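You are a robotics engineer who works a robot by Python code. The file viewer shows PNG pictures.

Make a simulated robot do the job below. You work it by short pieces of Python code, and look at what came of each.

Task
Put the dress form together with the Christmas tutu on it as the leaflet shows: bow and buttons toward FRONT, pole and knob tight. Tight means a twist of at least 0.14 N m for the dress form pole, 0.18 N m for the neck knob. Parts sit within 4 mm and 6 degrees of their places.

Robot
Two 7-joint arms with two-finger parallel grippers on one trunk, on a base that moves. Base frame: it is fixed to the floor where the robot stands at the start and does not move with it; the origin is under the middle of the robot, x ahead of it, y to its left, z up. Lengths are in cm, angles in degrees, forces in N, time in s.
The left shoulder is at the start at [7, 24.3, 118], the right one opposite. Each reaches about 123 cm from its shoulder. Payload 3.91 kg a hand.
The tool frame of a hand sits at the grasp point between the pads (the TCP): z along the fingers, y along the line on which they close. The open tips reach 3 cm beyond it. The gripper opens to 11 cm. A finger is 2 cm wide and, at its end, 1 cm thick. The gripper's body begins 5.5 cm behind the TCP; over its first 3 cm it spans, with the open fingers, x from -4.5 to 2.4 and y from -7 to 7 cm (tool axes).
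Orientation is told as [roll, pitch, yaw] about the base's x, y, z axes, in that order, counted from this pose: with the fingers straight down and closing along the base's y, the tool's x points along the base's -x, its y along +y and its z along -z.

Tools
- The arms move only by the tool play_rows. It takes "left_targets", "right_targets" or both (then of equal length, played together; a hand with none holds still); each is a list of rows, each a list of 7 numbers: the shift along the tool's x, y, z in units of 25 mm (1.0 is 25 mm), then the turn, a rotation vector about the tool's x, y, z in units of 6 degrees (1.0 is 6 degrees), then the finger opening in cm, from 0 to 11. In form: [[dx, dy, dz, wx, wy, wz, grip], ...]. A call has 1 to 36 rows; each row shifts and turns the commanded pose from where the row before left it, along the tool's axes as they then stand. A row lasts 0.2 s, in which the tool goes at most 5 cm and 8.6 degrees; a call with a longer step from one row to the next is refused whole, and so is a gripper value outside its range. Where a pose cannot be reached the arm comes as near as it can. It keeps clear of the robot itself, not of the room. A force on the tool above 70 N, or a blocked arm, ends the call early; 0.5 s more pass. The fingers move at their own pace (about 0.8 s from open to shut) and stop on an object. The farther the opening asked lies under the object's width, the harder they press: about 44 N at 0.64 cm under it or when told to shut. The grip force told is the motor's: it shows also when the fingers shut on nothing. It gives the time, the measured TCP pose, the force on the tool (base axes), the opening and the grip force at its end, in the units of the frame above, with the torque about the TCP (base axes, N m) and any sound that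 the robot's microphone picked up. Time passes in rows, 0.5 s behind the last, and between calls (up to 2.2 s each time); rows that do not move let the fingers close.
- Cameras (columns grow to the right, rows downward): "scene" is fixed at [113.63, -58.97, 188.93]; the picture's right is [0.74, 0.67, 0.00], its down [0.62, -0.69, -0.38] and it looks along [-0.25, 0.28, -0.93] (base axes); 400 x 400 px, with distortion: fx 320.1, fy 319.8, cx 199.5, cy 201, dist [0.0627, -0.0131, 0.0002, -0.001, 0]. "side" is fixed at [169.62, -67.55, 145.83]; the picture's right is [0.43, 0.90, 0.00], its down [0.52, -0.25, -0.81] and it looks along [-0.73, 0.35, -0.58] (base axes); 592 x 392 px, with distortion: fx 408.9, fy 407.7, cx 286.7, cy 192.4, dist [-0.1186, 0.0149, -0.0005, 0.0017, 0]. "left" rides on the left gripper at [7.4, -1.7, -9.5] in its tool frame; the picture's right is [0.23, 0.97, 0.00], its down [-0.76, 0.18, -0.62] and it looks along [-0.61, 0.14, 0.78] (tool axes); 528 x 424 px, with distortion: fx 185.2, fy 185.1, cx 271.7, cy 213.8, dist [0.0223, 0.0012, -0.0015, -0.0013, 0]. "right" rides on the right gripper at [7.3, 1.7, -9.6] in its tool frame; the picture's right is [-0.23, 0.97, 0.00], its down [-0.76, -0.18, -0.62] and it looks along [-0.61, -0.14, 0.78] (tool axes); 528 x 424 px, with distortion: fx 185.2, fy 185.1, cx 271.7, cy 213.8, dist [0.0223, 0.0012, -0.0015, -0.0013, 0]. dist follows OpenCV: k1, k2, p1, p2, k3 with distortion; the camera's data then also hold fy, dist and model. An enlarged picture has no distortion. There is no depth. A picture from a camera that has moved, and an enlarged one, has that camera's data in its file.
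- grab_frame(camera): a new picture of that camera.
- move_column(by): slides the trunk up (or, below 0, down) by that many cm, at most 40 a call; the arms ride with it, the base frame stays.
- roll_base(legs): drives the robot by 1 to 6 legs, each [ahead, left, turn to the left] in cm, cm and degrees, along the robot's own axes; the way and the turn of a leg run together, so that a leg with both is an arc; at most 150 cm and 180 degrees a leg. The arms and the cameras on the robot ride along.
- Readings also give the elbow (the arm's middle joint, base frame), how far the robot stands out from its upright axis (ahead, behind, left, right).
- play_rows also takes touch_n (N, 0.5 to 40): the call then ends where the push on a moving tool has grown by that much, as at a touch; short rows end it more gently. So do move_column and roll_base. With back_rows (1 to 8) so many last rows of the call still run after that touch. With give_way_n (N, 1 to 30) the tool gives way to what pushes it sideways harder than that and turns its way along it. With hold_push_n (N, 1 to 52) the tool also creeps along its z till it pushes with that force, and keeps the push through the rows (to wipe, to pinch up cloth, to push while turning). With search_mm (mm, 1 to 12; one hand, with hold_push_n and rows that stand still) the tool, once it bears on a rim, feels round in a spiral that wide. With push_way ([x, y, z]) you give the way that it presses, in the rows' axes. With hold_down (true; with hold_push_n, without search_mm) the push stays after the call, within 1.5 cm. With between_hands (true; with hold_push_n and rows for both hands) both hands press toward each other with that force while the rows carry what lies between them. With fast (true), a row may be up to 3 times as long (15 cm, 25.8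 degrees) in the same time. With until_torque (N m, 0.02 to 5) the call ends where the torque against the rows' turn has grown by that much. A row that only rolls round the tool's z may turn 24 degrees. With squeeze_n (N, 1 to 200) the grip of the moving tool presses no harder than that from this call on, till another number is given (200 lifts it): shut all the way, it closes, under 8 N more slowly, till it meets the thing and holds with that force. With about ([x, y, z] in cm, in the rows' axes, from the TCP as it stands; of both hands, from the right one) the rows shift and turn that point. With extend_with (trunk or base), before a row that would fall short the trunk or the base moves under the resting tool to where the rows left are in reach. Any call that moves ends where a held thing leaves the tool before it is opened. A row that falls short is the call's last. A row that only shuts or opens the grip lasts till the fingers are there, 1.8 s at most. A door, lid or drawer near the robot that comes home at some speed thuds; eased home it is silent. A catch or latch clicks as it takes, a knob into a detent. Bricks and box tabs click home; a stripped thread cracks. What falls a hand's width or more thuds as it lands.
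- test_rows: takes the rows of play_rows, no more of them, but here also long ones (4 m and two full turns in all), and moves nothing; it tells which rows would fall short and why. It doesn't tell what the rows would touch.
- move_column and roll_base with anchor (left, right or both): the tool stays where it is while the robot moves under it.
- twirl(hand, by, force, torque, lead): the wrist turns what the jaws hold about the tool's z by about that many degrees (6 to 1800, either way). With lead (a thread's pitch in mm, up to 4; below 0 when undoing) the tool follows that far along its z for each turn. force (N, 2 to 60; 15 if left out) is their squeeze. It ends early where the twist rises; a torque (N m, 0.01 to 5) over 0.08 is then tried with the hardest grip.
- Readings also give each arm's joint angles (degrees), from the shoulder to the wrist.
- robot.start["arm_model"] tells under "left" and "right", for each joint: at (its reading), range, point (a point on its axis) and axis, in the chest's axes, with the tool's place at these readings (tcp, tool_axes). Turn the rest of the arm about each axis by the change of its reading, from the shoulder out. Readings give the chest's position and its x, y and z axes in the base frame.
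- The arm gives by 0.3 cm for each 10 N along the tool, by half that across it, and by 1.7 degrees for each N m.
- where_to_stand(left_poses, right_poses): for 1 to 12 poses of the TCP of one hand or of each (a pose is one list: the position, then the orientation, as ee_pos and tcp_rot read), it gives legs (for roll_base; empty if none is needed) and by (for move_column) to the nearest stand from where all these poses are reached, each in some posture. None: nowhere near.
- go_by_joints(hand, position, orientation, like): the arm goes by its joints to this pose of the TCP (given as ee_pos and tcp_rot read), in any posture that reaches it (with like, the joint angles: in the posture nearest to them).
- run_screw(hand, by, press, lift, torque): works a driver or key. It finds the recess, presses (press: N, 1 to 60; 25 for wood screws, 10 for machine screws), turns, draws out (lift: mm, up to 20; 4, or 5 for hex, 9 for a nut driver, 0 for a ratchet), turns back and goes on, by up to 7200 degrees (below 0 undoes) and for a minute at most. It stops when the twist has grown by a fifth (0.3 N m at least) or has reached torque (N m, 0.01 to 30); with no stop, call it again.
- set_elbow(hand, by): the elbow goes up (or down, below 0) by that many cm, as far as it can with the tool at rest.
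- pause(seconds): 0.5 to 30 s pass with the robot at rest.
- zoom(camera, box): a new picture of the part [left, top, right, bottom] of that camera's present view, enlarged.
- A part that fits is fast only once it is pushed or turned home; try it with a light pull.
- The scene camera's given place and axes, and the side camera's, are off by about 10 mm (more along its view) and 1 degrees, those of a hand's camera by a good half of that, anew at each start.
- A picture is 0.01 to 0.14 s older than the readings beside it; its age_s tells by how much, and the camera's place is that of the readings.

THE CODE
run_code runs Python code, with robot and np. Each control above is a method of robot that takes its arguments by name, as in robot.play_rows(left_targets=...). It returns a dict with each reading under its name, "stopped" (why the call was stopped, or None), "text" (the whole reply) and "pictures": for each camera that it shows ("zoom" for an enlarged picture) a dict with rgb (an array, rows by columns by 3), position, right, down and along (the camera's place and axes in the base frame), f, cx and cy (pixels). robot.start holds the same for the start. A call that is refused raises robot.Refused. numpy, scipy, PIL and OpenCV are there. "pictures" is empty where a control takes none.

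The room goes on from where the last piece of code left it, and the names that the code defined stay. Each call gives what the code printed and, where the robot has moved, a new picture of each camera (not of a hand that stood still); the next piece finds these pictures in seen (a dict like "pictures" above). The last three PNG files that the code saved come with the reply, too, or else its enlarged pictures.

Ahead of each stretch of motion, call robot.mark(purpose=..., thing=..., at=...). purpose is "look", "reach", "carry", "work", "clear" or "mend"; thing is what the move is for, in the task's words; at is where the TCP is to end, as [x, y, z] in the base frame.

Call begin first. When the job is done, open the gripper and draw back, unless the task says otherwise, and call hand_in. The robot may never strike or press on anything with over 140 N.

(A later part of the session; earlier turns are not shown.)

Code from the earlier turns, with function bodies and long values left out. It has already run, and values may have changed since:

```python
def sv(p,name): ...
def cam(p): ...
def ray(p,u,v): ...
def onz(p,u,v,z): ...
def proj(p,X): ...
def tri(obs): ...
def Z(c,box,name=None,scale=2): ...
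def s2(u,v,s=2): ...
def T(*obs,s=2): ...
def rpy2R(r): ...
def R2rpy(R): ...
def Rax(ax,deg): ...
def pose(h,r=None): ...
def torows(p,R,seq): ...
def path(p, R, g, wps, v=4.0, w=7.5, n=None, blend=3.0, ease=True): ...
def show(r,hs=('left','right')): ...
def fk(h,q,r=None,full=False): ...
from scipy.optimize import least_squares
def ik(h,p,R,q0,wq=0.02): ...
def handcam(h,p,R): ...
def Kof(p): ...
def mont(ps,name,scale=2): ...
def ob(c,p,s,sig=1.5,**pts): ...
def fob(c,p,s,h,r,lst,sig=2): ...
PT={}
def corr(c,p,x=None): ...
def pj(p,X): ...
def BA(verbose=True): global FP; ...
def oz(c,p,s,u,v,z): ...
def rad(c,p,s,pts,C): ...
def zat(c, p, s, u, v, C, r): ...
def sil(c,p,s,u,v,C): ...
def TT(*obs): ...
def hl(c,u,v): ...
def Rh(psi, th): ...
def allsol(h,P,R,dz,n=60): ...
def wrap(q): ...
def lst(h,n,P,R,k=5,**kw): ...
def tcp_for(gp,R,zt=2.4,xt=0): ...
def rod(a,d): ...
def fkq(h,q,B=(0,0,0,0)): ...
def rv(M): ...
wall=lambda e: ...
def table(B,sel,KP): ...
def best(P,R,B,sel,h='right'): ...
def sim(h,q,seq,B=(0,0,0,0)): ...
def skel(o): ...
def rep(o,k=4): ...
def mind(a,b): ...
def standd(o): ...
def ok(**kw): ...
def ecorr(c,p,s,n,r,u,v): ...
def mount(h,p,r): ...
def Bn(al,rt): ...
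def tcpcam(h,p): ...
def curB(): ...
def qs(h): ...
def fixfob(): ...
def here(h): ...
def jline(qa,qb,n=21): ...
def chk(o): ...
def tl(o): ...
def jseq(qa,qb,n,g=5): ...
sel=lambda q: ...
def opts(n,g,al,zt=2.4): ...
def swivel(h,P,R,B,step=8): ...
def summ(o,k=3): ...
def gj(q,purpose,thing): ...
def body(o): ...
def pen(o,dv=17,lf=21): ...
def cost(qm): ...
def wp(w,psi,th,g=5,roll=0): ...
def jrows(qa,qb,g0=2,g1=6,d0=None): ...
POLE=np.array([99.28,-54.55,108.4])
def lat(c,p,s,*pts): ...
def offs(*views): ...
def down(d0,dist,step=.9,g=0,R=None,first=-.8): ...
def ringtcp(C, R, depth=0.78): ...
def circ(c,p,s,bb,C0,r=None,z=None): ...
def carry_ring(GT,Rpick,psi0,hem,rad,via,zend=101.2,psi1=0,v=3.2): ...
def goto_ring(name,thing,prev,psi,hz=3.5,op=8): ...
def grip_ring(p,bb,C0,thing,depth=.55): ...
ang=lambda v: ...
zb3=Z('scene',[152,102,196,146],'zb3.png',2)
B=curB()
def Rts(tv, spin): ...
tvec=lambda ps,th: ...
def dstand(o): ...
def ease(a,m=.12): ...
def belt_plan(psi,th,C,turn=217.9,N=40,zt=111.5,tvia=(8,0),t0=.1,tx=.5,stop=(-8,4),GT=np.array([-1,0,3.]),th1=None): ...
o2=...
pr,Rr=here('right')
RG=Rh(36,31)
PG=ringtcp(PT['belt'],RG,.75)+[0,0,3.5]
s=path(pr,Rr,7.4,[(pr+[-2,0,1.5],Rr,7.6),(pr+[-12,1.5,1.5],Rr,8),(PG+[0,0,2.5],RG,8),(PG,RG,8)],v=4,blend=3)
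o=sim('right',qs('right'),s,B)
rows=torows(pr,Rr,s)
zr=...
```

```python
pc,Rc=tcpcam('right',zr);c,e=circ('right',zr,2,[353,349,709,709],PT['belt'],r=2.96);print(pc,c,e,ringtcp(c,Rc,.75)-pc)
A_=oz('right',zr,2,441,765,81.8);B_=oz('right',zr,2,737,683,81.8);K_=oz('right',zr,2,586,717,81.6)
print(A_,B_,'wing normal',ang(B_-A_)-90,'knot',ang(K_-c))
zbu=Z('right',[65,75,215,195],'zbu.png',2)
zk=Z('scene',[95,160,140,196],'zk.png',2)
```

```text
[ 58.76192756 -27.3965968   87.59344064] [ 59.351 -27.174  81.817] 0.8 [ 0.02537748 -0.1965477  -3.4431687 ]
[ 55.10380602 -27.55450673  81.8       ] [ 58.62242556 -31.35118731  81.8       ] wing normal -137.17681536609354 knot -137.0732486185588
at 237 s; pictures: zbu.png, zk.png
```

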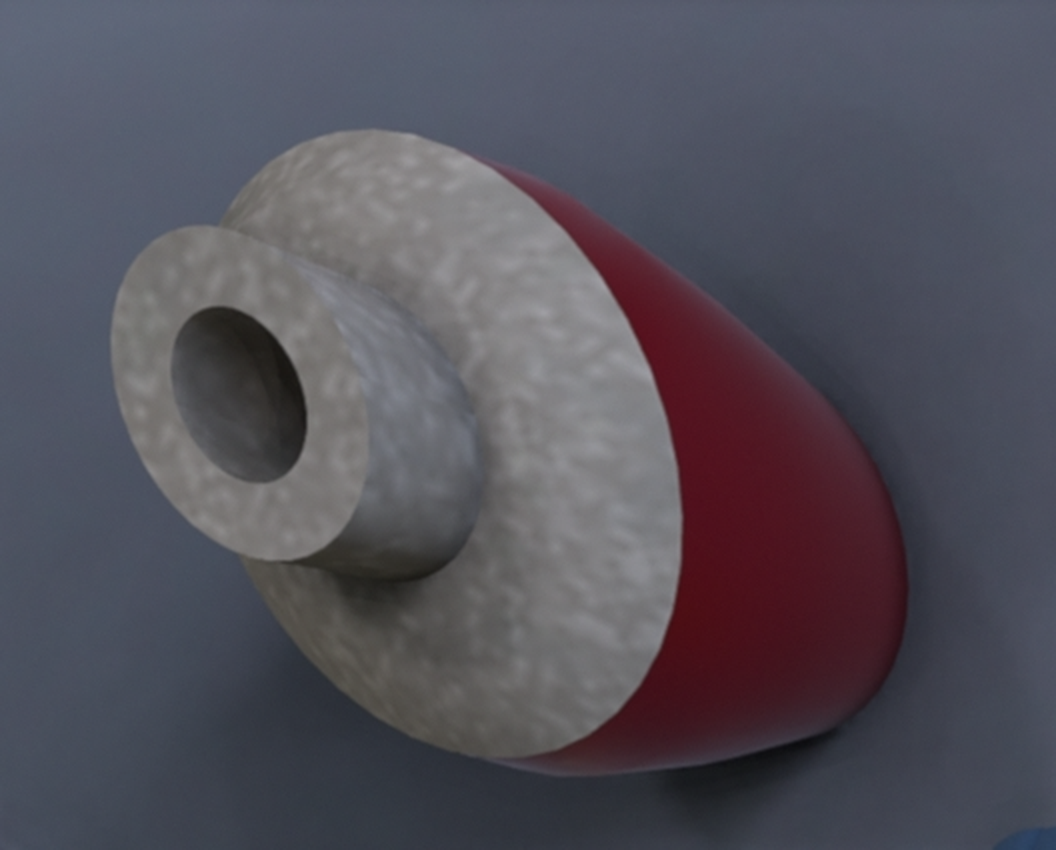

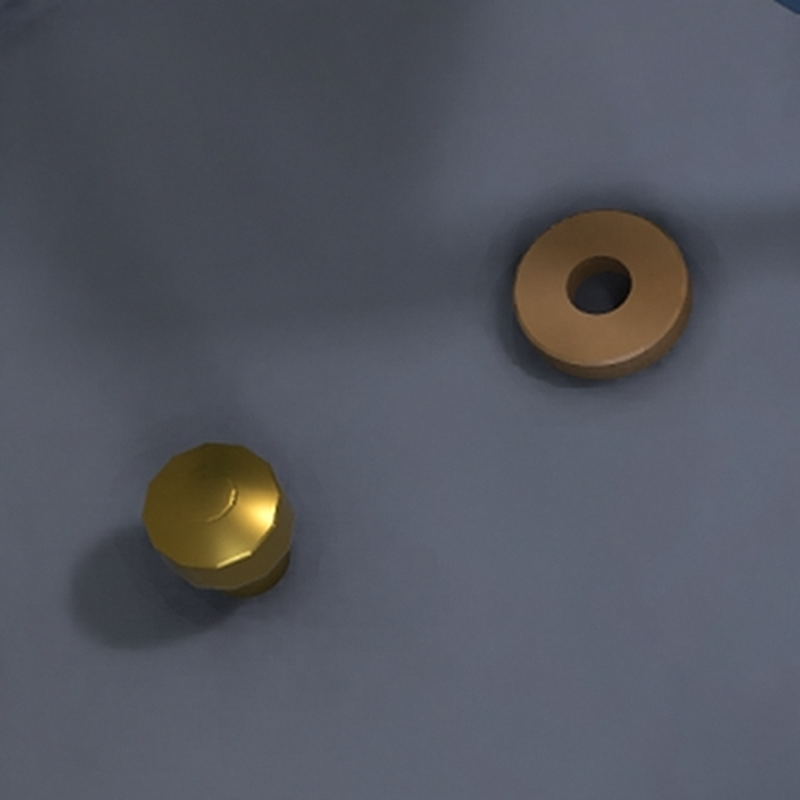

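```python
d=np.array([0.05,-0.2,-3.55]);zs=[.25,.55,.78,.92,1]
seq=[(pc+[d[0]*min(1,2*z),d[1]*min(1,2*z),d[2]*z],Rc,8-1.2*min(1,1.5*z)) for z in zs]
robot.mark(purpose='reach',thing='belt',at=(pc+d).round(1).tolist())
r=robot.play_rows(right_targets=torows(pc,Rc,seq),touch_n=3);show(r,['right'])
r=robot.play_rows(right_targets=[[0]*7],squeeze_n=18);show(r,['right'])
zr=Z('right',[190,110,370,255],'zr.png',2);zs_=Z('side',[226,118,286,164],'zs.png',2)
```

```text
t 239.2 stopped None
right [58.93, -27.53, 83.93] [-0.3, 31.1, -144.3] F [0.4, 0.3, 0.6] T [0.0, -0.01, 0.0] open 6.8 gf 0.1 
   q [-7.6, -8.3, 16.7, 113.9, 19.4, -85.3, 127.1] elbow [3.56, -17.57, 92.22]
   right joints allow a turn about the tool's z of: [0.0, -360.0] | stops so far: 1 | chest [1.17, -0.03, 145.8]
t 240.3 stopped None
right [58.94, -27.53, 83.98] [-0.1, 31.0, -144.2] F [0.6, 1.1, 0.2] T [0.01, 0.02, 0.0] open 5.8 gf 16.0 
   q [-7.6, -8.4, 16.6, 114.0, 19.2, -85.3, 127.1] elbow [3.21, -17.44, 92.2]
   right joints allow a turn about the tool's z of: [0.0, -360.0] | stops so far: 1 | chest [1.17, -0.03, 145.8]
at 240 s; pictures: scene, right, side, zr.png, zs.png
```

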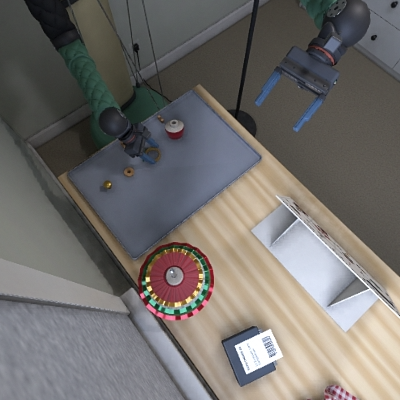

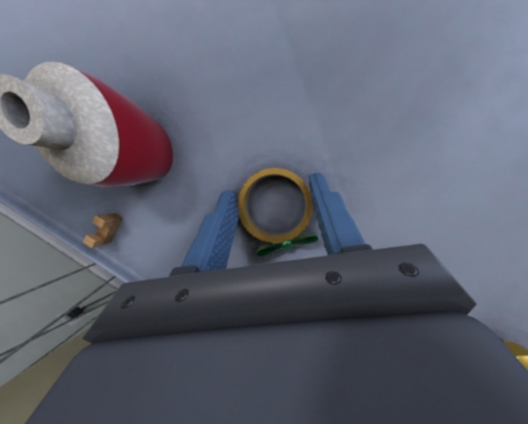

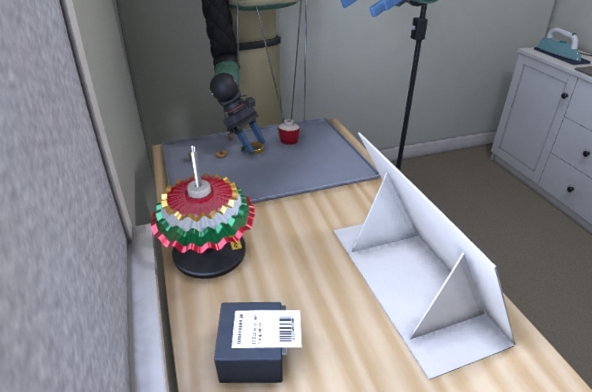

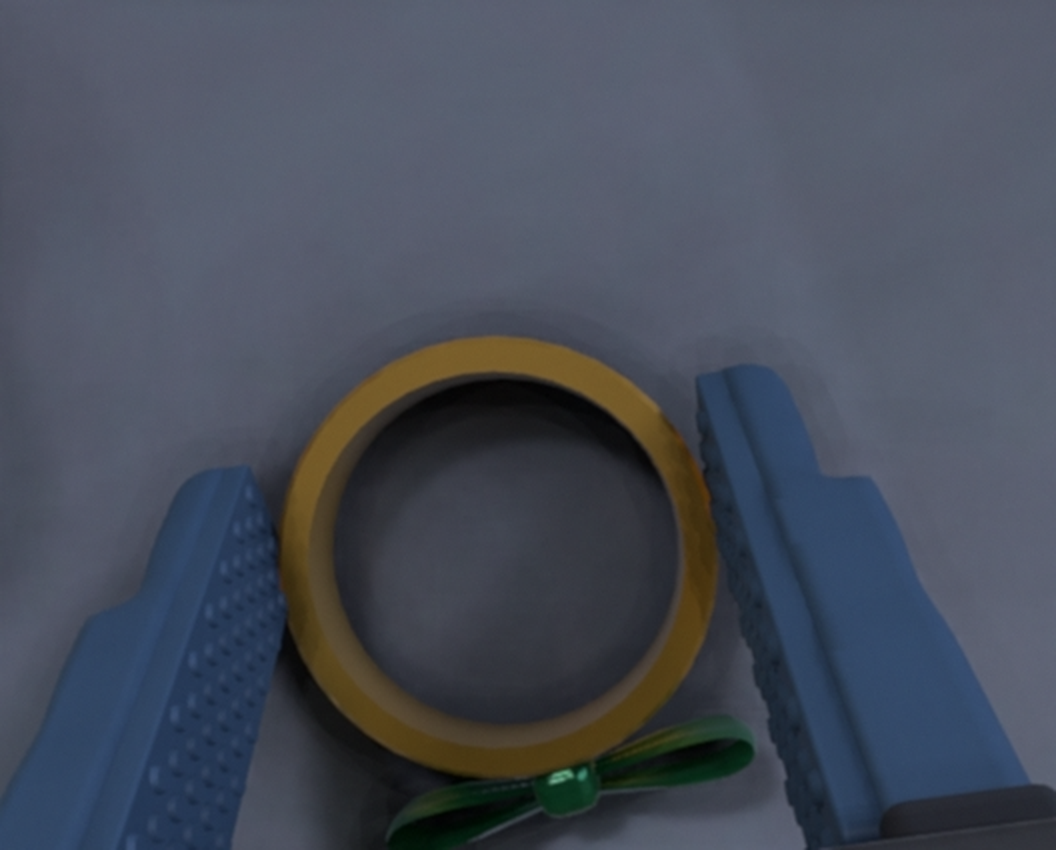

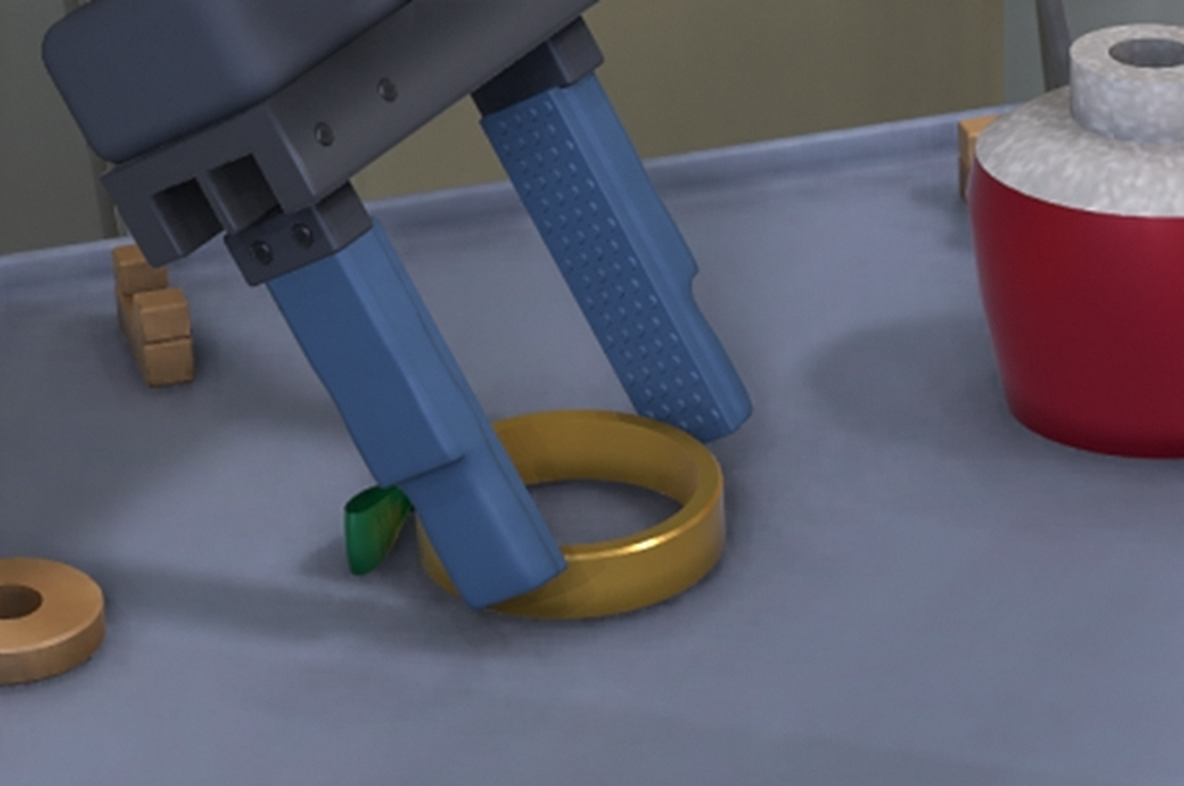

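```python
pc,Rc=tcpcam('right',zr);c,e=circ('right',zr,2,[280,336,719,777],PT['belt'],r=2.96);GTb=Rc.T@(c-pc);print(c,e,GTb)
A_=oz('right',zr,2,388,838,81.85);B_=oz('right',zr,2,754,741,81.85);K_=oz('right',zr,2,568,790,81.7)
print('wing normal',ang(B_-A_)-90,'knot',ang(K_-c))
zbu2=Z('right',[0,50,190,202],'zbu2.png',2)
BOW0=-136.3
def belt_pose(t,psi,th,c0,GT,turn,zt=112.0,tvia=(4,0),t0=.2,tx=.42,stop=(4,8)):
    c1=np.r_[POLE[:2],zt];cm=c1+np.r_[stop,0]
    s=ease((t-t0)/(1-t0),.1);k=ease(t,.15)
    tv=(1-k)*tvec(psi,th)+k*tvec(psi+turn,th)+4*k*(1-k)*np.array(tvia)
    R=Rts(tv,psi+turn*s)
    ux=ease((t-.05)/(tx-.05),.3);u2=ease((t-.6)/.4,.3);uz=ease(t/(tx*.95),.2)
    cc=np.r_[c0[:2]+(cm-c0)[:2]*ux+(c1-cm)[:2]*u2,c0[2]+(c1-c0)[2]*uz]
    return (cc-R@GT,R,0)
pr,Rr=here('right');c0=pr+Rr@GTb;turn=82.2-BOW0
f=lambda t:belt_pose(t,35.8,31,c0,GTb,turn)
T1=.52;N1=26
sA=[f(T1*ease(i/N1,.08) if i>N1/2 else T1*ease(.5,.08)*i/(N1/2)) for i in range(1,N1+1)]
rowsA=torows(pr,Rr,sA);a=np.array(rowsA);print((np.linalg.norm(a[:,:3],axis=1)*2.5).round(1),(np.linalg.norm(a[:,3:6],axis=1)*6).round(1))
o=sim('right',qs('right'),sA,B);summ(o,5)
print([ (x[0]+x[1]@GTb).round().tolist() for x in sA[::2]],ok(right_targets=rowsA))
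```

```text
[ 59.246 -27.121  81.788] 0.2 [-0.77562602 -0.003101    2.17211266]
wing normal -137.42041780025545 knot -136.8828311109704
[0.2 0.7 1.2 1.8 2.3 2.8 3.3 3.8 4.2 4.2 4.2 4.1 4.1 4.5 4.5 4.2 3.4 2.4
 1.5 0.6 0.  0.1 0.1 0.1 0.  0. ] [0.2 0.2 0.4 0.6 0.7 0.9 1.1 1.2 1.2 1.2 1.5 2.7 4.1 6.2 6.9 6.9 6.9 6.9
 6.9 6.9 6.9 6.9 6.9 6.9 5.  1.7]
   0 [-7, -8, 17, 114, 19, -85, 127] [4.0, -17.0, 92.0] err 0.0
   5 [-1, -6, 16, 117, 16, -94, 131] [10.0, -19.0, 92.0] err 0.0
   10 [19, 2, 15, 103, 12, -102, 133] [29.0, -27.0, 96.0] err 0.0
   15 [41, 14, 5, 77, 15, -101, 112] [45.0, -37.0, 108.0] err 0.0
   20 [52, 19, -8, 62, 18, -97, 83] [50.0, -42.0, 117.0] err 0.0
   25 [54, 22, -16, 61, 21, -99, 60] [51.0, -44.0, 118.0] err 0.0
   wall 19.9 zmin over table 93.1 left 29 maxerr 0.0
[[59.0, -27.0, 82.0], [59.0, -27.0, 84.0], [61.0, -28.0, 87.0], [65.0, -30.0, 91.0], [72.0, -33.0, 95.0], [79.0, -36.0, 99.0], [86.0, -39.0, 103.0], [93.0, -42.0, 107.0], [99.0, -45.0, 110.0], [103.0, -46.0, 112.0], [103.0, -47.0, 112.0], [103.0, -47.0, 112.0], [103.0, -47.0, 112.0]] True
at 240 s; pictures: scene, side, zbu2.png
```

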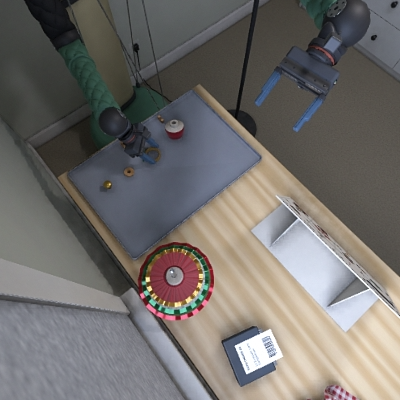

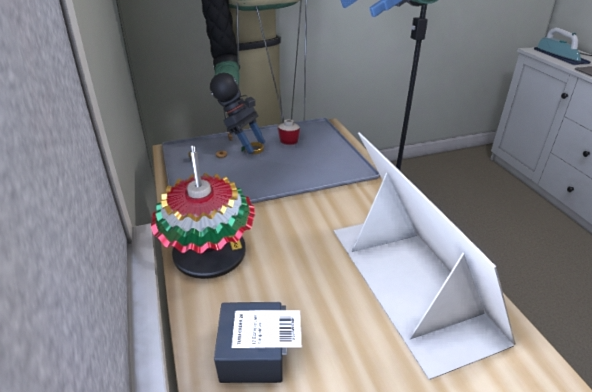

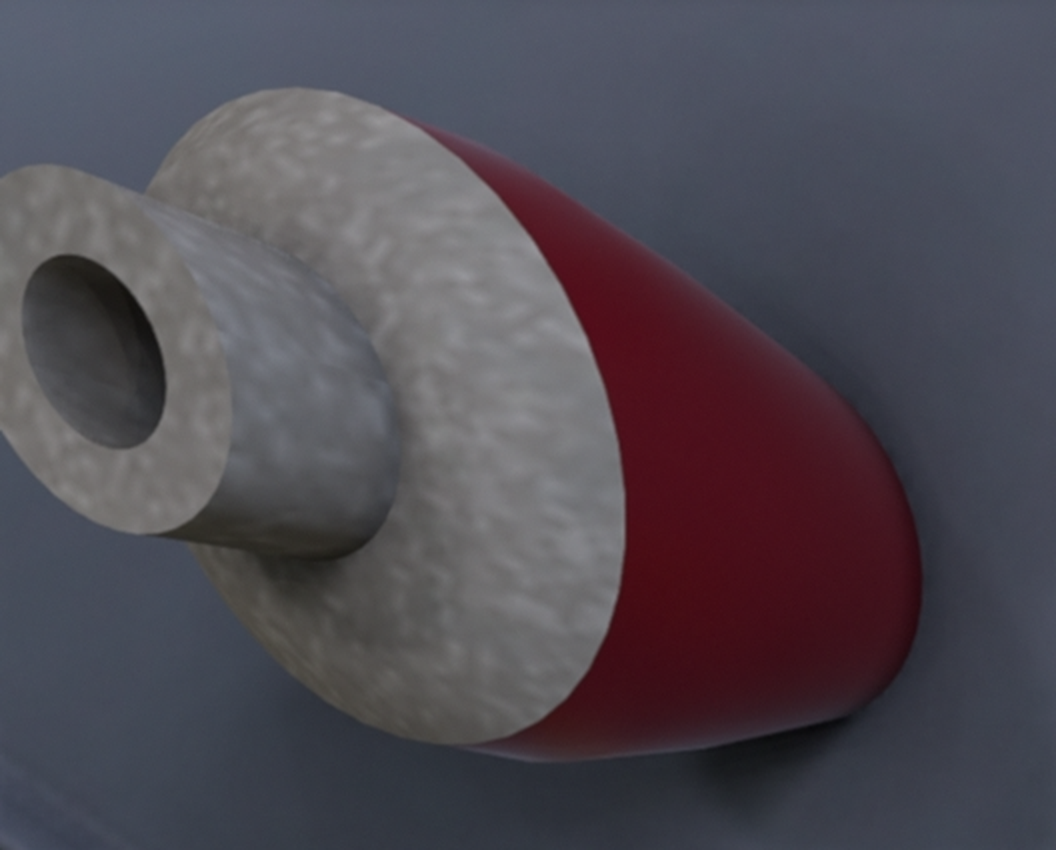

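```python
f=lambda t:belt_pose(t,35.8,31,c0,GTb,turn,tx=.53,t0=.17)
T1=.52;N1=23
sA=[f(T1*ease(i/N1,.08) if i>N1/2 else T1*ease(.5,.08)*i/(N1/2)) for i in range(1,N1+1)]
rowsA=torows(pr,Rr,sA);a=np.array(rowsA);print((np.linalg.norm(a[:,:3],axis=1)*2.5).max().round(1),(np.linalg.norm(a[:,3:6],axis=1)*6).max().round(1))
o=sim('right',qs('right'),sA,B);summ(o,99)
o2=sim('right',o[-1][0],[f(t) for t in np.linspace(T1,1,14)],B);summ(o2,99)
if ok(right_targets=rowsA):
    robot.mark(purpose='carry',thing='belt',at=ringtcp(np.r_[POLE[:2],98.85],f(1)[1],.9).round(1).tolist())
    r=robot.play_rows(right_targets=rowsA);show(r,['right'])
```

```text
3.9 7.6
   0 [-7, -8, 17, 114, 19, -85, 127] [4.0, -17.0, 92.0] err 0.0
   22 [54, 24, -19, 61, 23, -98, 56] [50.0, -45.0, 119.0] err 0.0
   wall 19.0 zmin over table 93.1 left 29 maxerr 0.0
   0 [54, 24, -19, 61, 23, -98, 56] [50.0, -45.0, 119.0] err 0.0
   13 [68, 33, -56, 51, 34, -106, -68] [52.0, -51.0, 130.0] err 0.0
   wall 13.0 zmin over table 118.7 left 27 maxerr 0.0
t 245.9 stopped None
right [102.21, -45.75, 114.01] [5.5, -12.5, -54.8] F [-0.2, -0.2, 0.1] T [0.0, 0.01, 0.04] open 5.8 gf 17.2 
   q [53.0, 23.3, -17.3, 63.2, 22.1, -99.6, 56.1] elbow [49.06, -44.71, 118.31]
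   right joints allow a turn about the tool's z of: [150.0, -240.0] | stops so far: 1 | chest [1.82, -0.31, 145.76]
at 246 s; pictures: scene, right, side
```

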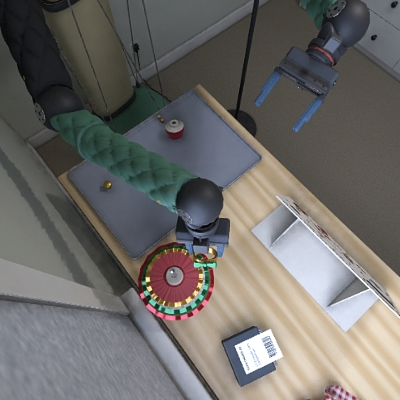

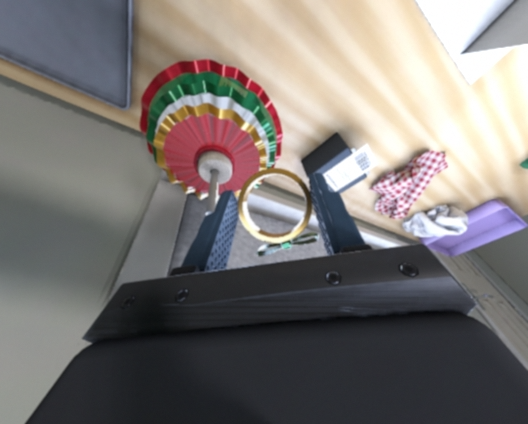

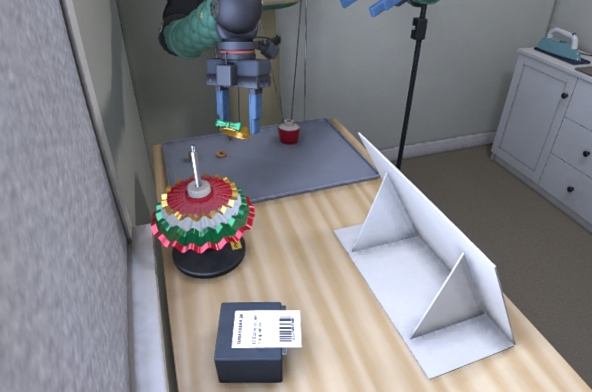

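```python
pr,Rr=here('right')
N2=19
def tt(i):
    a=i/N2;m=.1
    return T1+(1-T1)*((a*a/(2*m) if a<m else a-m/2)/(1-m/2))
sB=[f(tt(i)) for i in range(1,N2+1)]
pe,Re,_=sB[-1]
drop=[.15,.5]  # the descent begins while the turn eases out
sB[-2]=(sB[-2][0]-[0,0,.2],sB[-2][1],0);sB[-1]=(pe-[0,0,.9],Re,0)
sB+=[(pe-[0,0,k],Re,0) for k in (2.4,4.4,6.4,8.3,9.6,10.3,10.5)]
rowsB=torows(pr,Rr,sB);a=np.array(rowsB);print((np.linalg.norm(a[:,:3],axis=1)*2.5).round(1),(np.linalg.norm(a[:,3:6],axis=1)*6).round(1))
o=sim('right',qs('right'),sB,B);summ(o,99)
print([ (x[0]+x[1]@GTb).round(1).tolist() for x in sB[::2]])
if ok(right_targets=rowsB) and (np.linalg.norm(a[:,3:6],axis=1)*6).max()<8.6:
    r=robot.play_rows(right_targets=rowsB);show(r,['right'])
    zr=Z('right',[190,110,370,255],'zr.png',2);zs_=Z('side',[150,135,250,215],'zs.png',2);zc=Z('scene',[145,245,205,305],'zc.png',2)
```

```text
[0.2 0.  0.  0.  0.1 0.3 0.5 0.7 0.8 0.9 0.8 0.8 0.8 0.8 0.8 0.6 0.4 0.3
 0.7 1.5 2.  2.  1.9 1.3 0.7 0.2] [2.4 6.5 8.2 8.2 8.2 8.2 8.2 8.2 8.3 8.3 8.3 8.3 8.3 8.3 8.2 8.  6.4 3.9
 1.3 0.  0.  0.  0.  0.  0.  0. ]
   0 [54, 23, -18, 61, 22, -99, 54] [51.0, -44.0, 119.0] err 0.0
   25 [64, 30, -56, 43, 32, -98, -67] [52.0, -48.0, 126.0] err 0.0
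   wall 13.2 zmin over table 112.6 left 27 maxerr 0.0
[[103.3, -46.5, 112.0], [103.3, -46.6, 112.0], [103.2, -46.6, 112.0], [102.9, -47.3, 112.0], [102.2, -48.7, 112.0], [101.5, -50.2, 112.0], [100.7, -51.7, 112.0], [100.0, -53.2, 112.0], [99.4, -54.2, 112.0], [99.3, -54.6, 111.1], [99.3, -54.6, 107.6], [99.3, -54.6, 103.7], [99.3, -54.6, 101.7]]
t 251.5 stopped None
right [99.34, -54.21, 103.7] [0.2, 31.2, 74.6] F [0.2, 0.1, -0.3] T [0.01, -0.02, 0.01] open 5.8 gf 16.5 
   q [63.0, 30.5, -55.8, 45.7, 31.4, -99.5, -67.0] elbow [51.05, -49.08, 125.9]
   right joints allow a turn about the tool's z of: [260.0, -110.0] | stops so far: 1 | chest [1.85, -0.35, 145.78]
at 252 s; pictures: scene, right, side, zr.png, zs.png, zc.png
```

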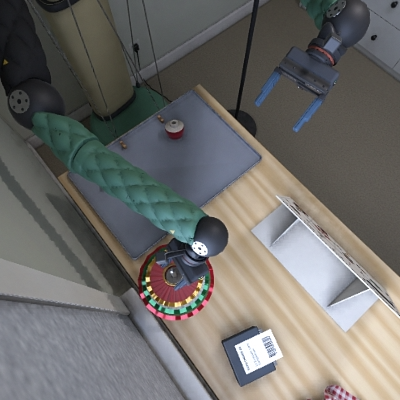

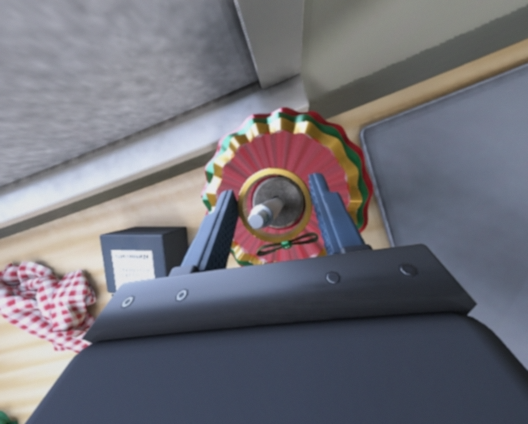

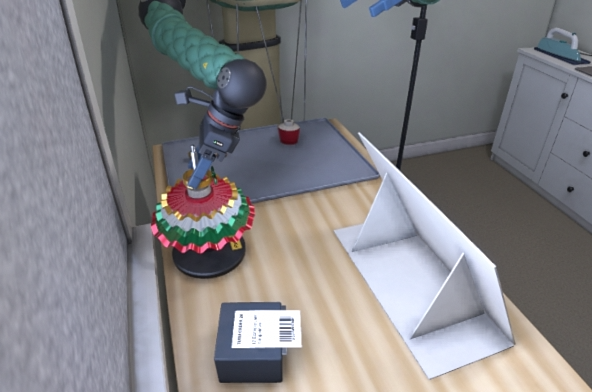

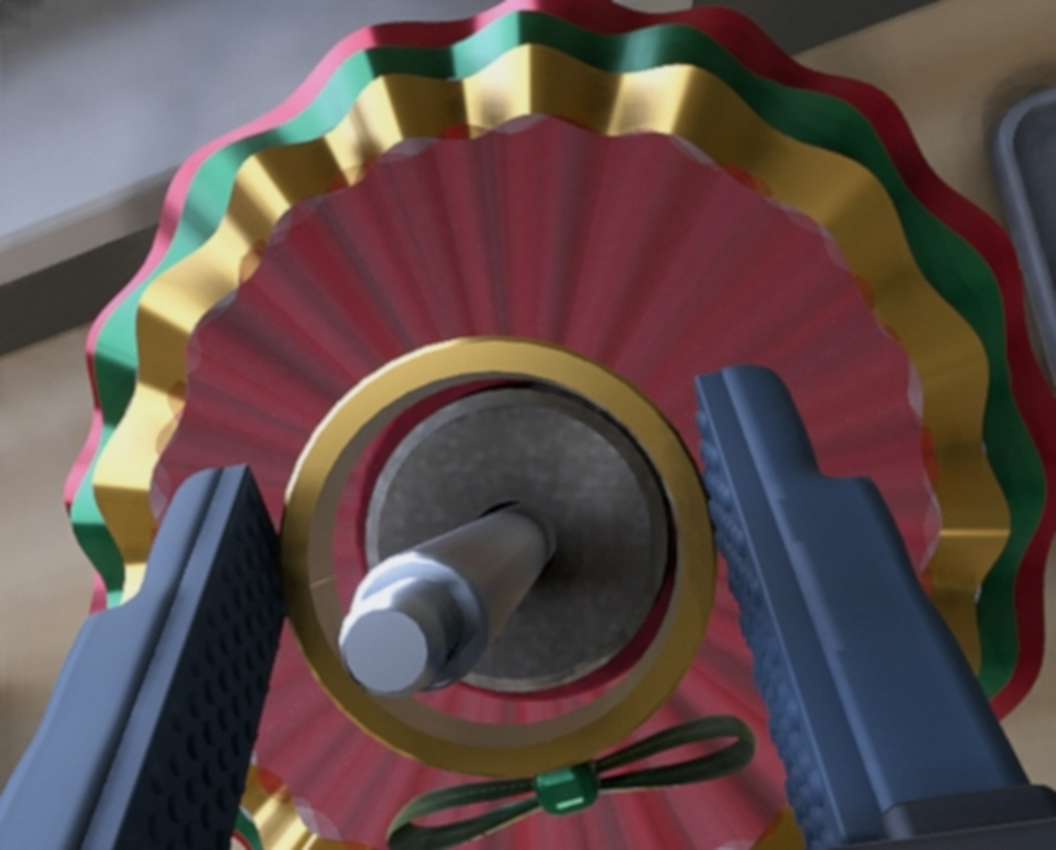

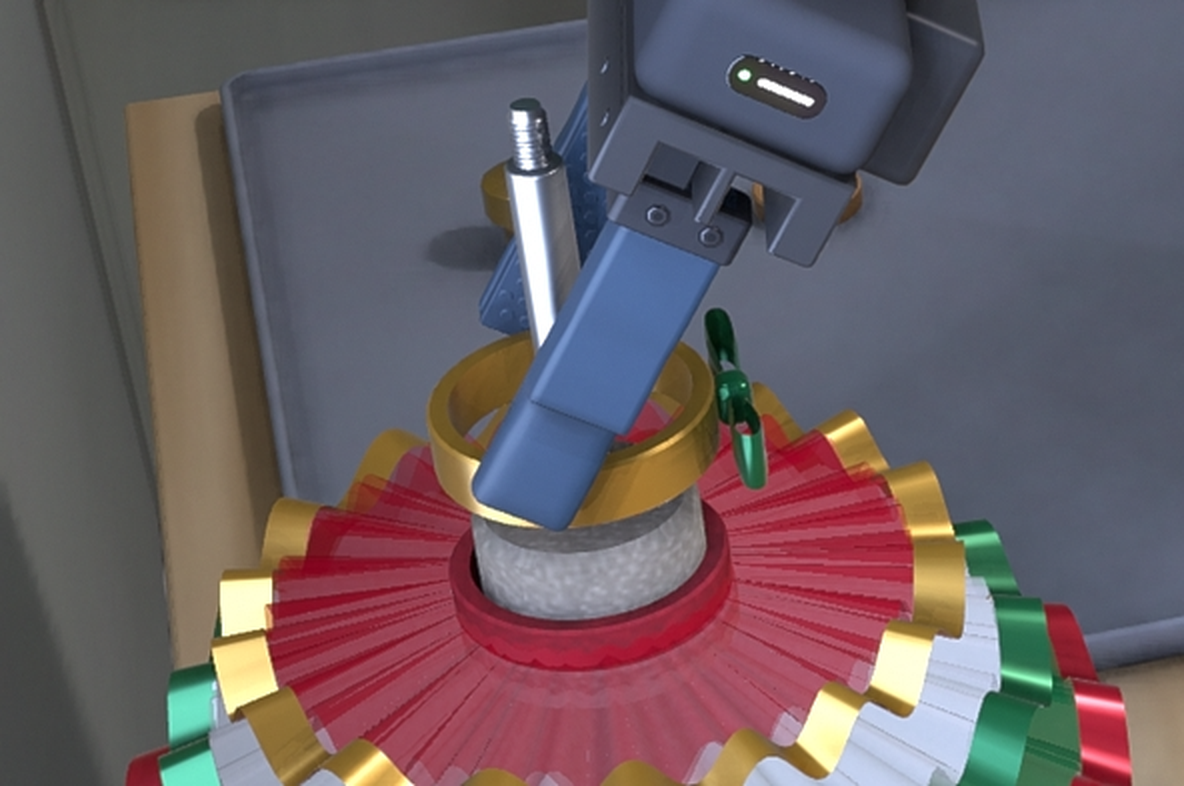

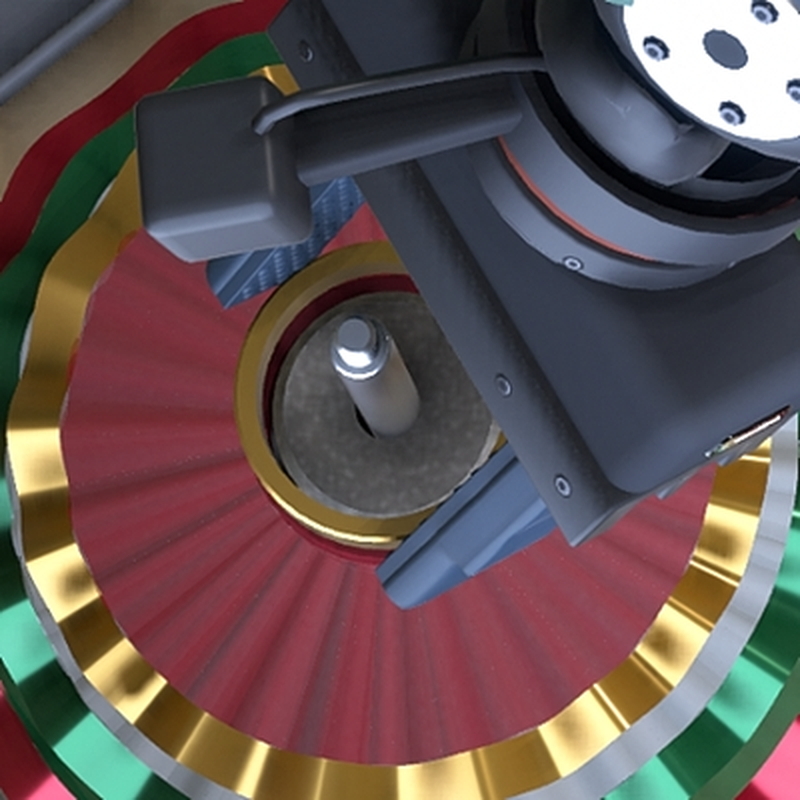

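```python
pc,Rc=tcpcam('right',zr)
cb,e=circ('right',zr,2,[281,336,715,776],np.r_[POLE[:2],101.5],r=2.96);print('belt',cb,e)
ch,e=circ('right',zr,2,[367,389,668,692],np.r_[POLE[:2],98.8],r=2.4);print('waist',ch,e)
ch2,e=circ('right',zr,2,[367,389,668,692],np.r_[POLE[:2],98.8],z=98.8);print('waist',ch2,e)
A_=oz('right',zr,2,388,838,cb[2]+.1);B_=oz('right',zr,2,753,741,cb[2]+.1);K_=oz('right',zr,2,566,790,cb[2]-.1)
print('wing normal',(ang(B_-A_)-90)%360,'knot',ang(K_-cb))
print('side lat',lat('side',zs_,2,(428,400),(717,410)),lat('side',zs_,2,(477,570),(706,540)))
A2=oz('side',zs_,2,714,308,101.65);B2=oz('side',zs_,2,753,431,101.65);print(A2,B2,ang(B2-A2)+90)
zl=Z('left',[220,125,290,205],'zl.png',2)
```

```text
belt [ 99.296 -54.675 101.379] 1.2
waist [ 99.215 -54.698  98.736] 0.3
waist [ 99.208 -54.7     2.391] 0.3
wing normal 81.12516446120048 knot 81.5050998381727
side lat (np.float64(-0.07060291584332545), array([-0.18147674, -0.98339524])) (np.float64(0.05266075282528626), array([-0.18147674, -0.98339524]))
[ 97.45936227 -50.85651644 101.65      ] [102.48653365 -51.55417965 101.65      ] 82.0990435335789
at 252 s; pictures: zl.png
```

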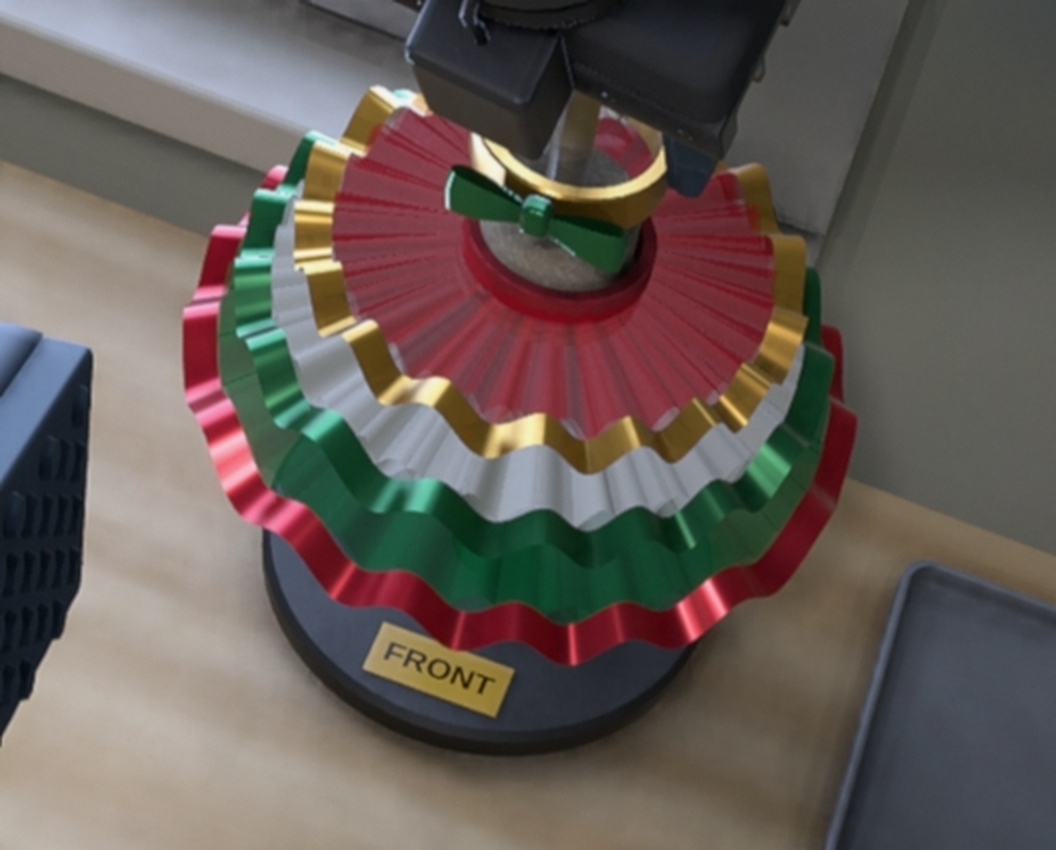

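```python
L=[oz('left',zl,2,u,v,81.75) for u,v in((384,622),(515,670),(496,718),(362,668))]
print('label normal',(ang(L[0]-L[1]+L[3]-L[2])+90)%360,'centre',ang(np.mean(L,0)-POLE))
rows=down([-.08,-.08],3.1,step=.5,first=-.5)
r=robot.play_rows(right_targets=rows,touch_n=3.5);show(r,['right'])
zr=Z('right',[190,110,370,255],'zr.png',2);zs_=Z('side',[150,135,250,215],'zs.png',2);zl=Z('left',[220,125,290,205],'zl.png',2)
```

```text
label normal 81.7852750048051 centre 81.60851848706207
t 253.5 stopped stopped in row 7 (right hand): the force on the tool changed by as much as was asked; the commanded pose now lies on the row's line, as far along as the tool got
right [99.17, -54.34, 101.12] [0.2, 31.2, 74.6] F [-0.4, -0.4, -0.1] T [0.01, -0.01, 0.02] open 5.8 gf 16.8 
   q [61.9, 29.7, -55.7, 43.9, 31.0, -97.4, -66.9] elbow [50.7, -48.41, 124.62]
   right joints allow a turn about the tool's z of: [260.0, -110.0] | stops so far: 1 | stopped in row 7 (right hand): the force on the tool changed by as much as was asked; the commanded pose now lies on the row's line, as far along as the tool got | chest [1.87, -0.27, 145.7]
at 253 s; pictures: scene, right, side, zr.png, zs.png, zl.png
```

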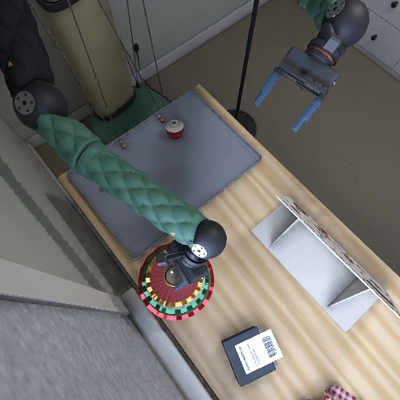

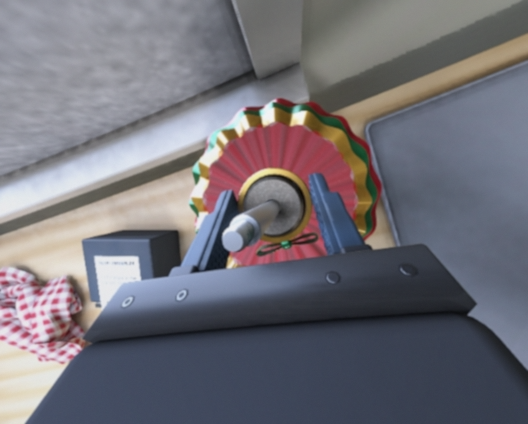

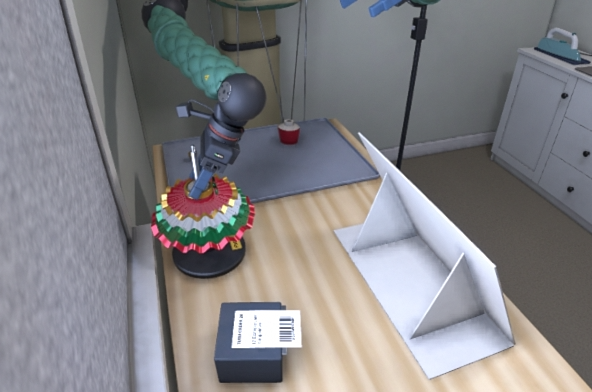

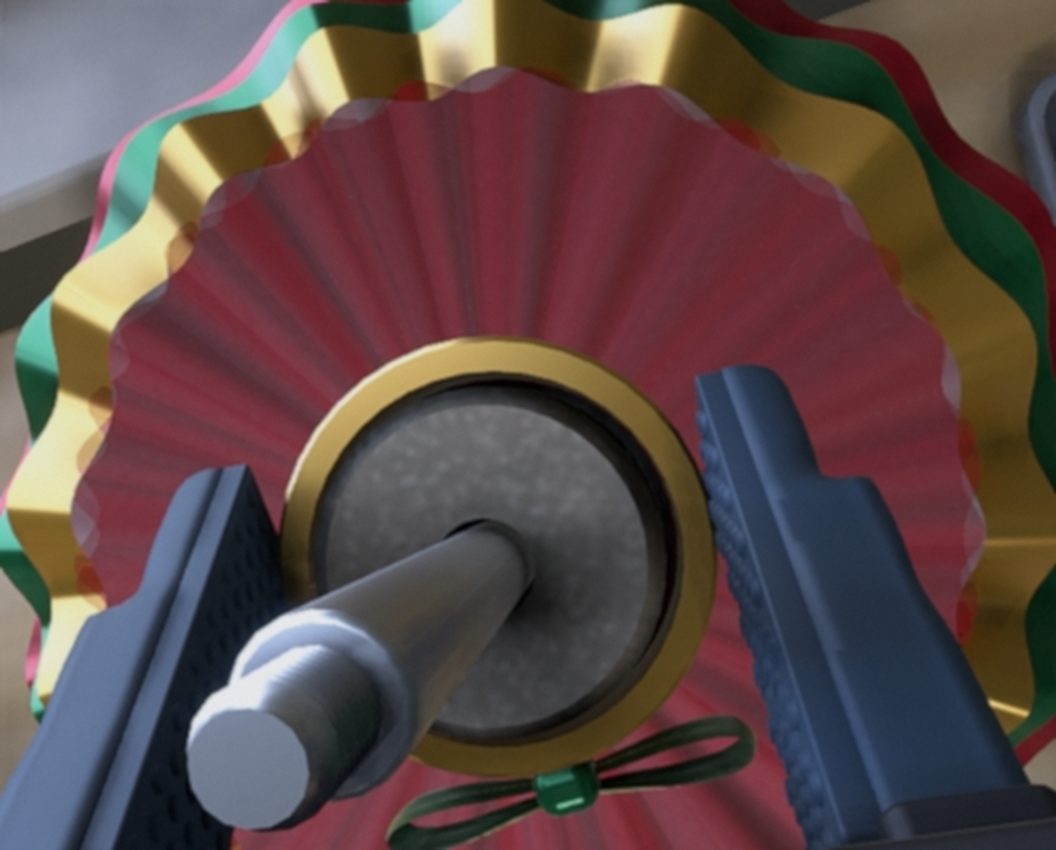

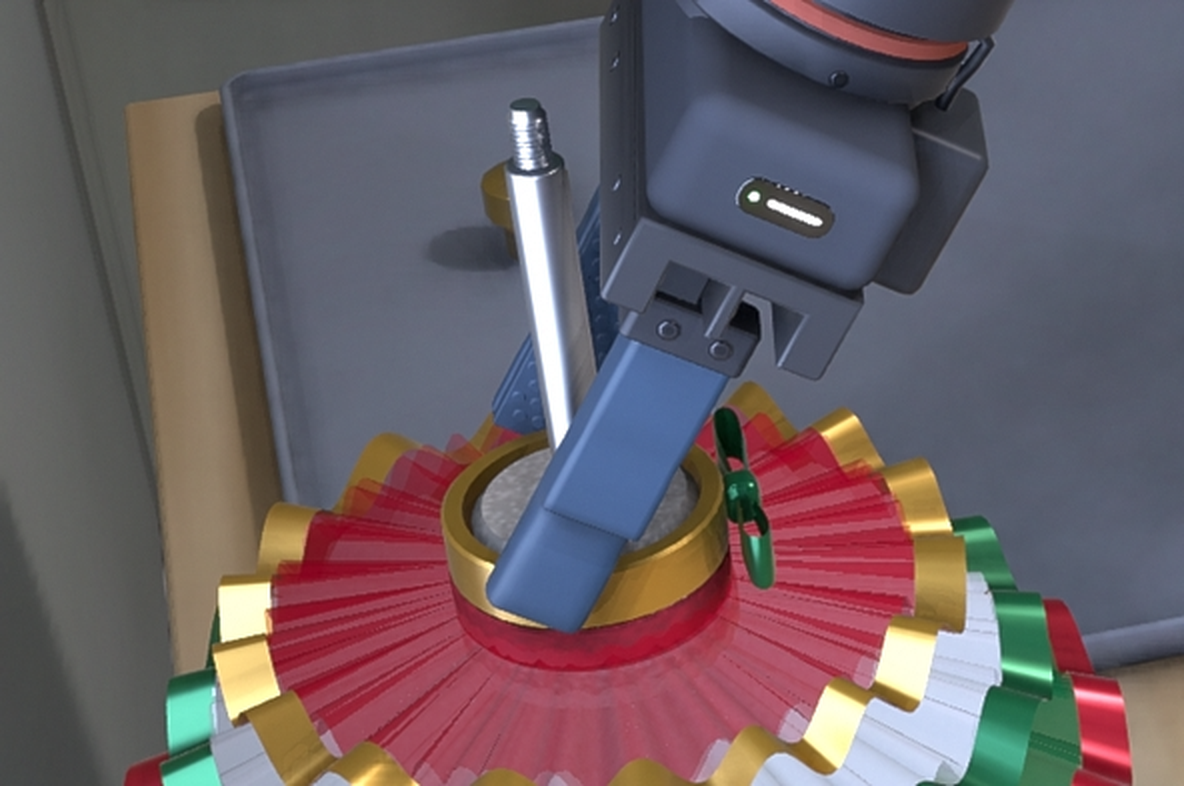

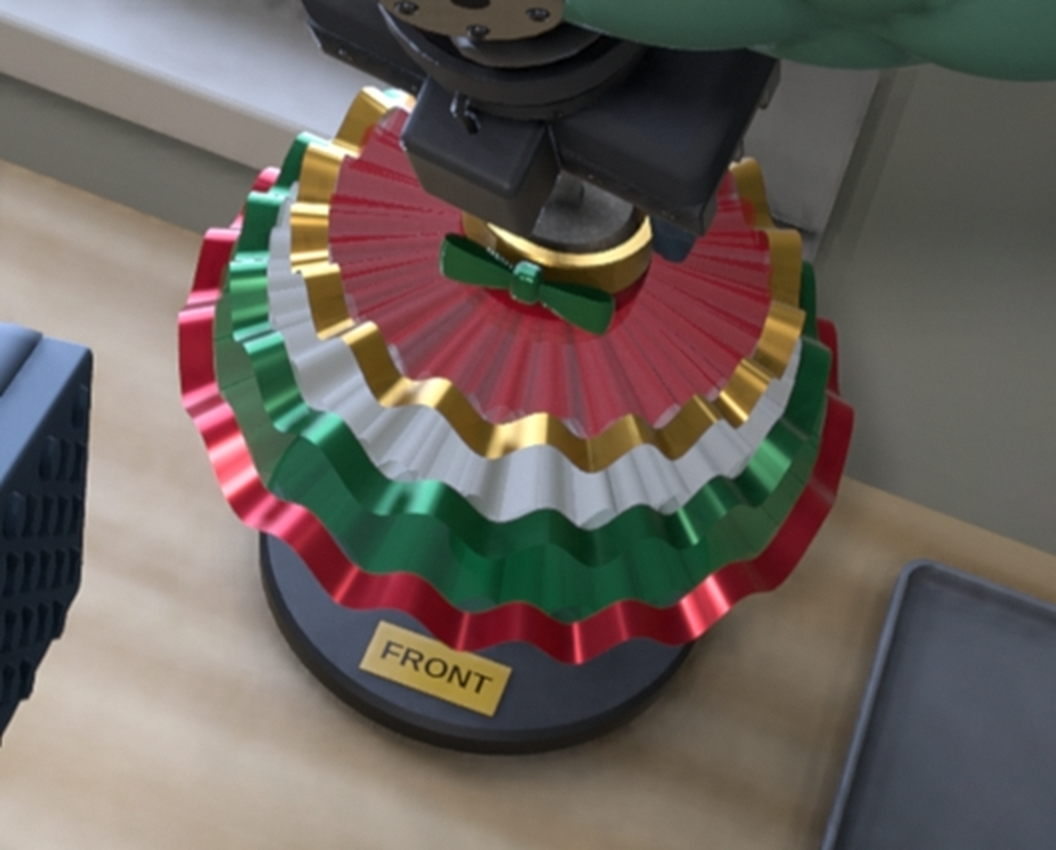

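```python
import cv2
from scipy.ndimage import map_coordinates, gaussian_filter
def refine(p,pts,s=2,w=5):
    # snap hand-picked outline points (in the doubled picture) to the strongest colour edge along the outline's normal
    im=gaussian_filter(np.asarray(p['rgb']).astype(float),(0.7,0.7,0));P=(np.array(pts,float)+.5)/s-.5
    from scipy.interpolate import splprep,splev
    tck,_=splprep(P.T,s=len(P)*.3);u=np.linspace(0,1,len(P)*5);Q=np.array(splev(u,tck)).T;D=np.array(splev(u,tck,der=1)).T;D/=np.linalg.norm(D,axis=1)[:,None];N=np.c_[-D[:,1],D[:,0]]
    out=[];t=np.arange(-w,w+.01,.1)
    for q,n in zip(Q,N):
        X=q+t[:,None]*n;v=np.stack([map_coordinates(im[...,k],[X[:,1],X[:,0]],order=1) for k in range(3)],1);g=np.linalg.norm(v[10:]-v[:-10],axis=1);out.append(q+t[5:-5][g.argmax()]*n)
    return np.array(out)
E1=refine(zbu,[(232,205),(270,163),(320,136),(372,129),(430,140),(490,170),(545,215),(600,282),(650,368),(675,450),(682,530),(670,620),(635,690),(590,733),(520,758),(450,749),(380,722),(320,675),(275,618),(250,575)],w=3)
E2=refine(zbu2,[(155,178),(190,132),(240,98),(296,87),(360,98),(420,130),(480,180),(540,255),(590,348),(618,440),(625,520),(612,610),(580,680),(535,725),(460,745),(390,730),(320,694),(260,642),(220,592),(198,558)],w=3)
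E3=refine(zb3,[(325,341),(285,363),(255,394),(238,435),(241,470),(268,510),(320,540),(390,552),(460,542),(520,514),(560,474),(575,430),(566,392),(535,354),(490,331),(455,321)],w=3)
N1_=refine(zbu,[(200,226),(150,246),(120,290),(111,345),(122,410),(152,475),(200,528),(250,556),(300,557),(345,525),(368,465),(365,395),(345,335),(300,268),(250,235)],w=2)
N3_=refine(zb3,[(400,321),(350,334),(322,368),(328,405),(365,428),(410,431),(455,414),(477,380),(470,348),(440,327)],w=2)
def fitell(c,p,E,z):
    X=np.array([onz(corr(c,cam(p)),u,v,z)[:2] for u,v in E])
    def f(x):
        d=X-x[:2];ca,sa=np.cos(x[4]),np.sin(x[4]);u=d[:,0]*ca+d[:,1]*sa;v=-d[:,0]*sa+d[:,1]*ca
        return (np.hypot(u/x[2],v/x[3])-1)*3
    so=least_squares(f,[58.8,-14.5,2.8,3.4,np.radians(148)],loss='soft_l1',f_scale=.02);x=so.x.copy();x[4]=np.degrees(x[4]);return x.round(2),round(float(np.std(f(so.x))),3)
for z in (85.2,85.5,85.8):
    print(z,fitell('right',zbu,E1,z),fitell('right',zbu2,E2,z),fitell('scene',zb3,E3,z))
for z in (87.8,88,88.2):
    print(z,fitell('right',zbu,N1_,z),fitell('scene',zb3,N3_,z))
```

```text
85.2 (array([ 58.82, -13.74,   2.96,   3.7 , 142.9 ]), 0.007) (array([ 58.66, -13.47,   3.  ,   3.75, 143.01]), 0.007) (array([ 58.49, -14.27,   2.81,   3.52, 142.46]), 0.01)
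85.5 (array([ 58.87, -14.04,   2.9 ,   3.62, 142.9 ]), 0.007) (array([ 58.73, -13.86,   2.92,   3.65, 143.01]), 0.007) (array([ 58.64, -14.4 ,   2.8 ,   3.51, 142.46]), 0.01)
85.8 (array([ 58.91, -14.33,   2.84,   3.55, 142.9 ]), 0.007) (array([ 58.8 , -14.25,   2.84,   3.54, 143.01]), 0.007) (array([ 58.8 , -14.53,   2.8 ,   3.5 , 142.46]), 0.01)
87.8 (array([ 58.89, -14.18,   1.32,   1.64, 142.54]), 0.027) (array([-40791.61,  54994.94, -68518.86,   -477.61,    306.6 ]), 0.0)
88 (array([ 58.93, -14.42,   1.29,   1.61, 142.54]), 0.027) (array([-42601.18,  54936.51, -69566.93,   -486.11,    487.82]), 0.0)
88.2 (array([ 58.97, -14.65,   1.27,   1.58, 142.54]), 0.027) (array([-41333.93,  54619.03, -68543.74,   -479.25,   1207.15]), 0.0)
at 253 s; pictures: none, as the robot has not moved
```

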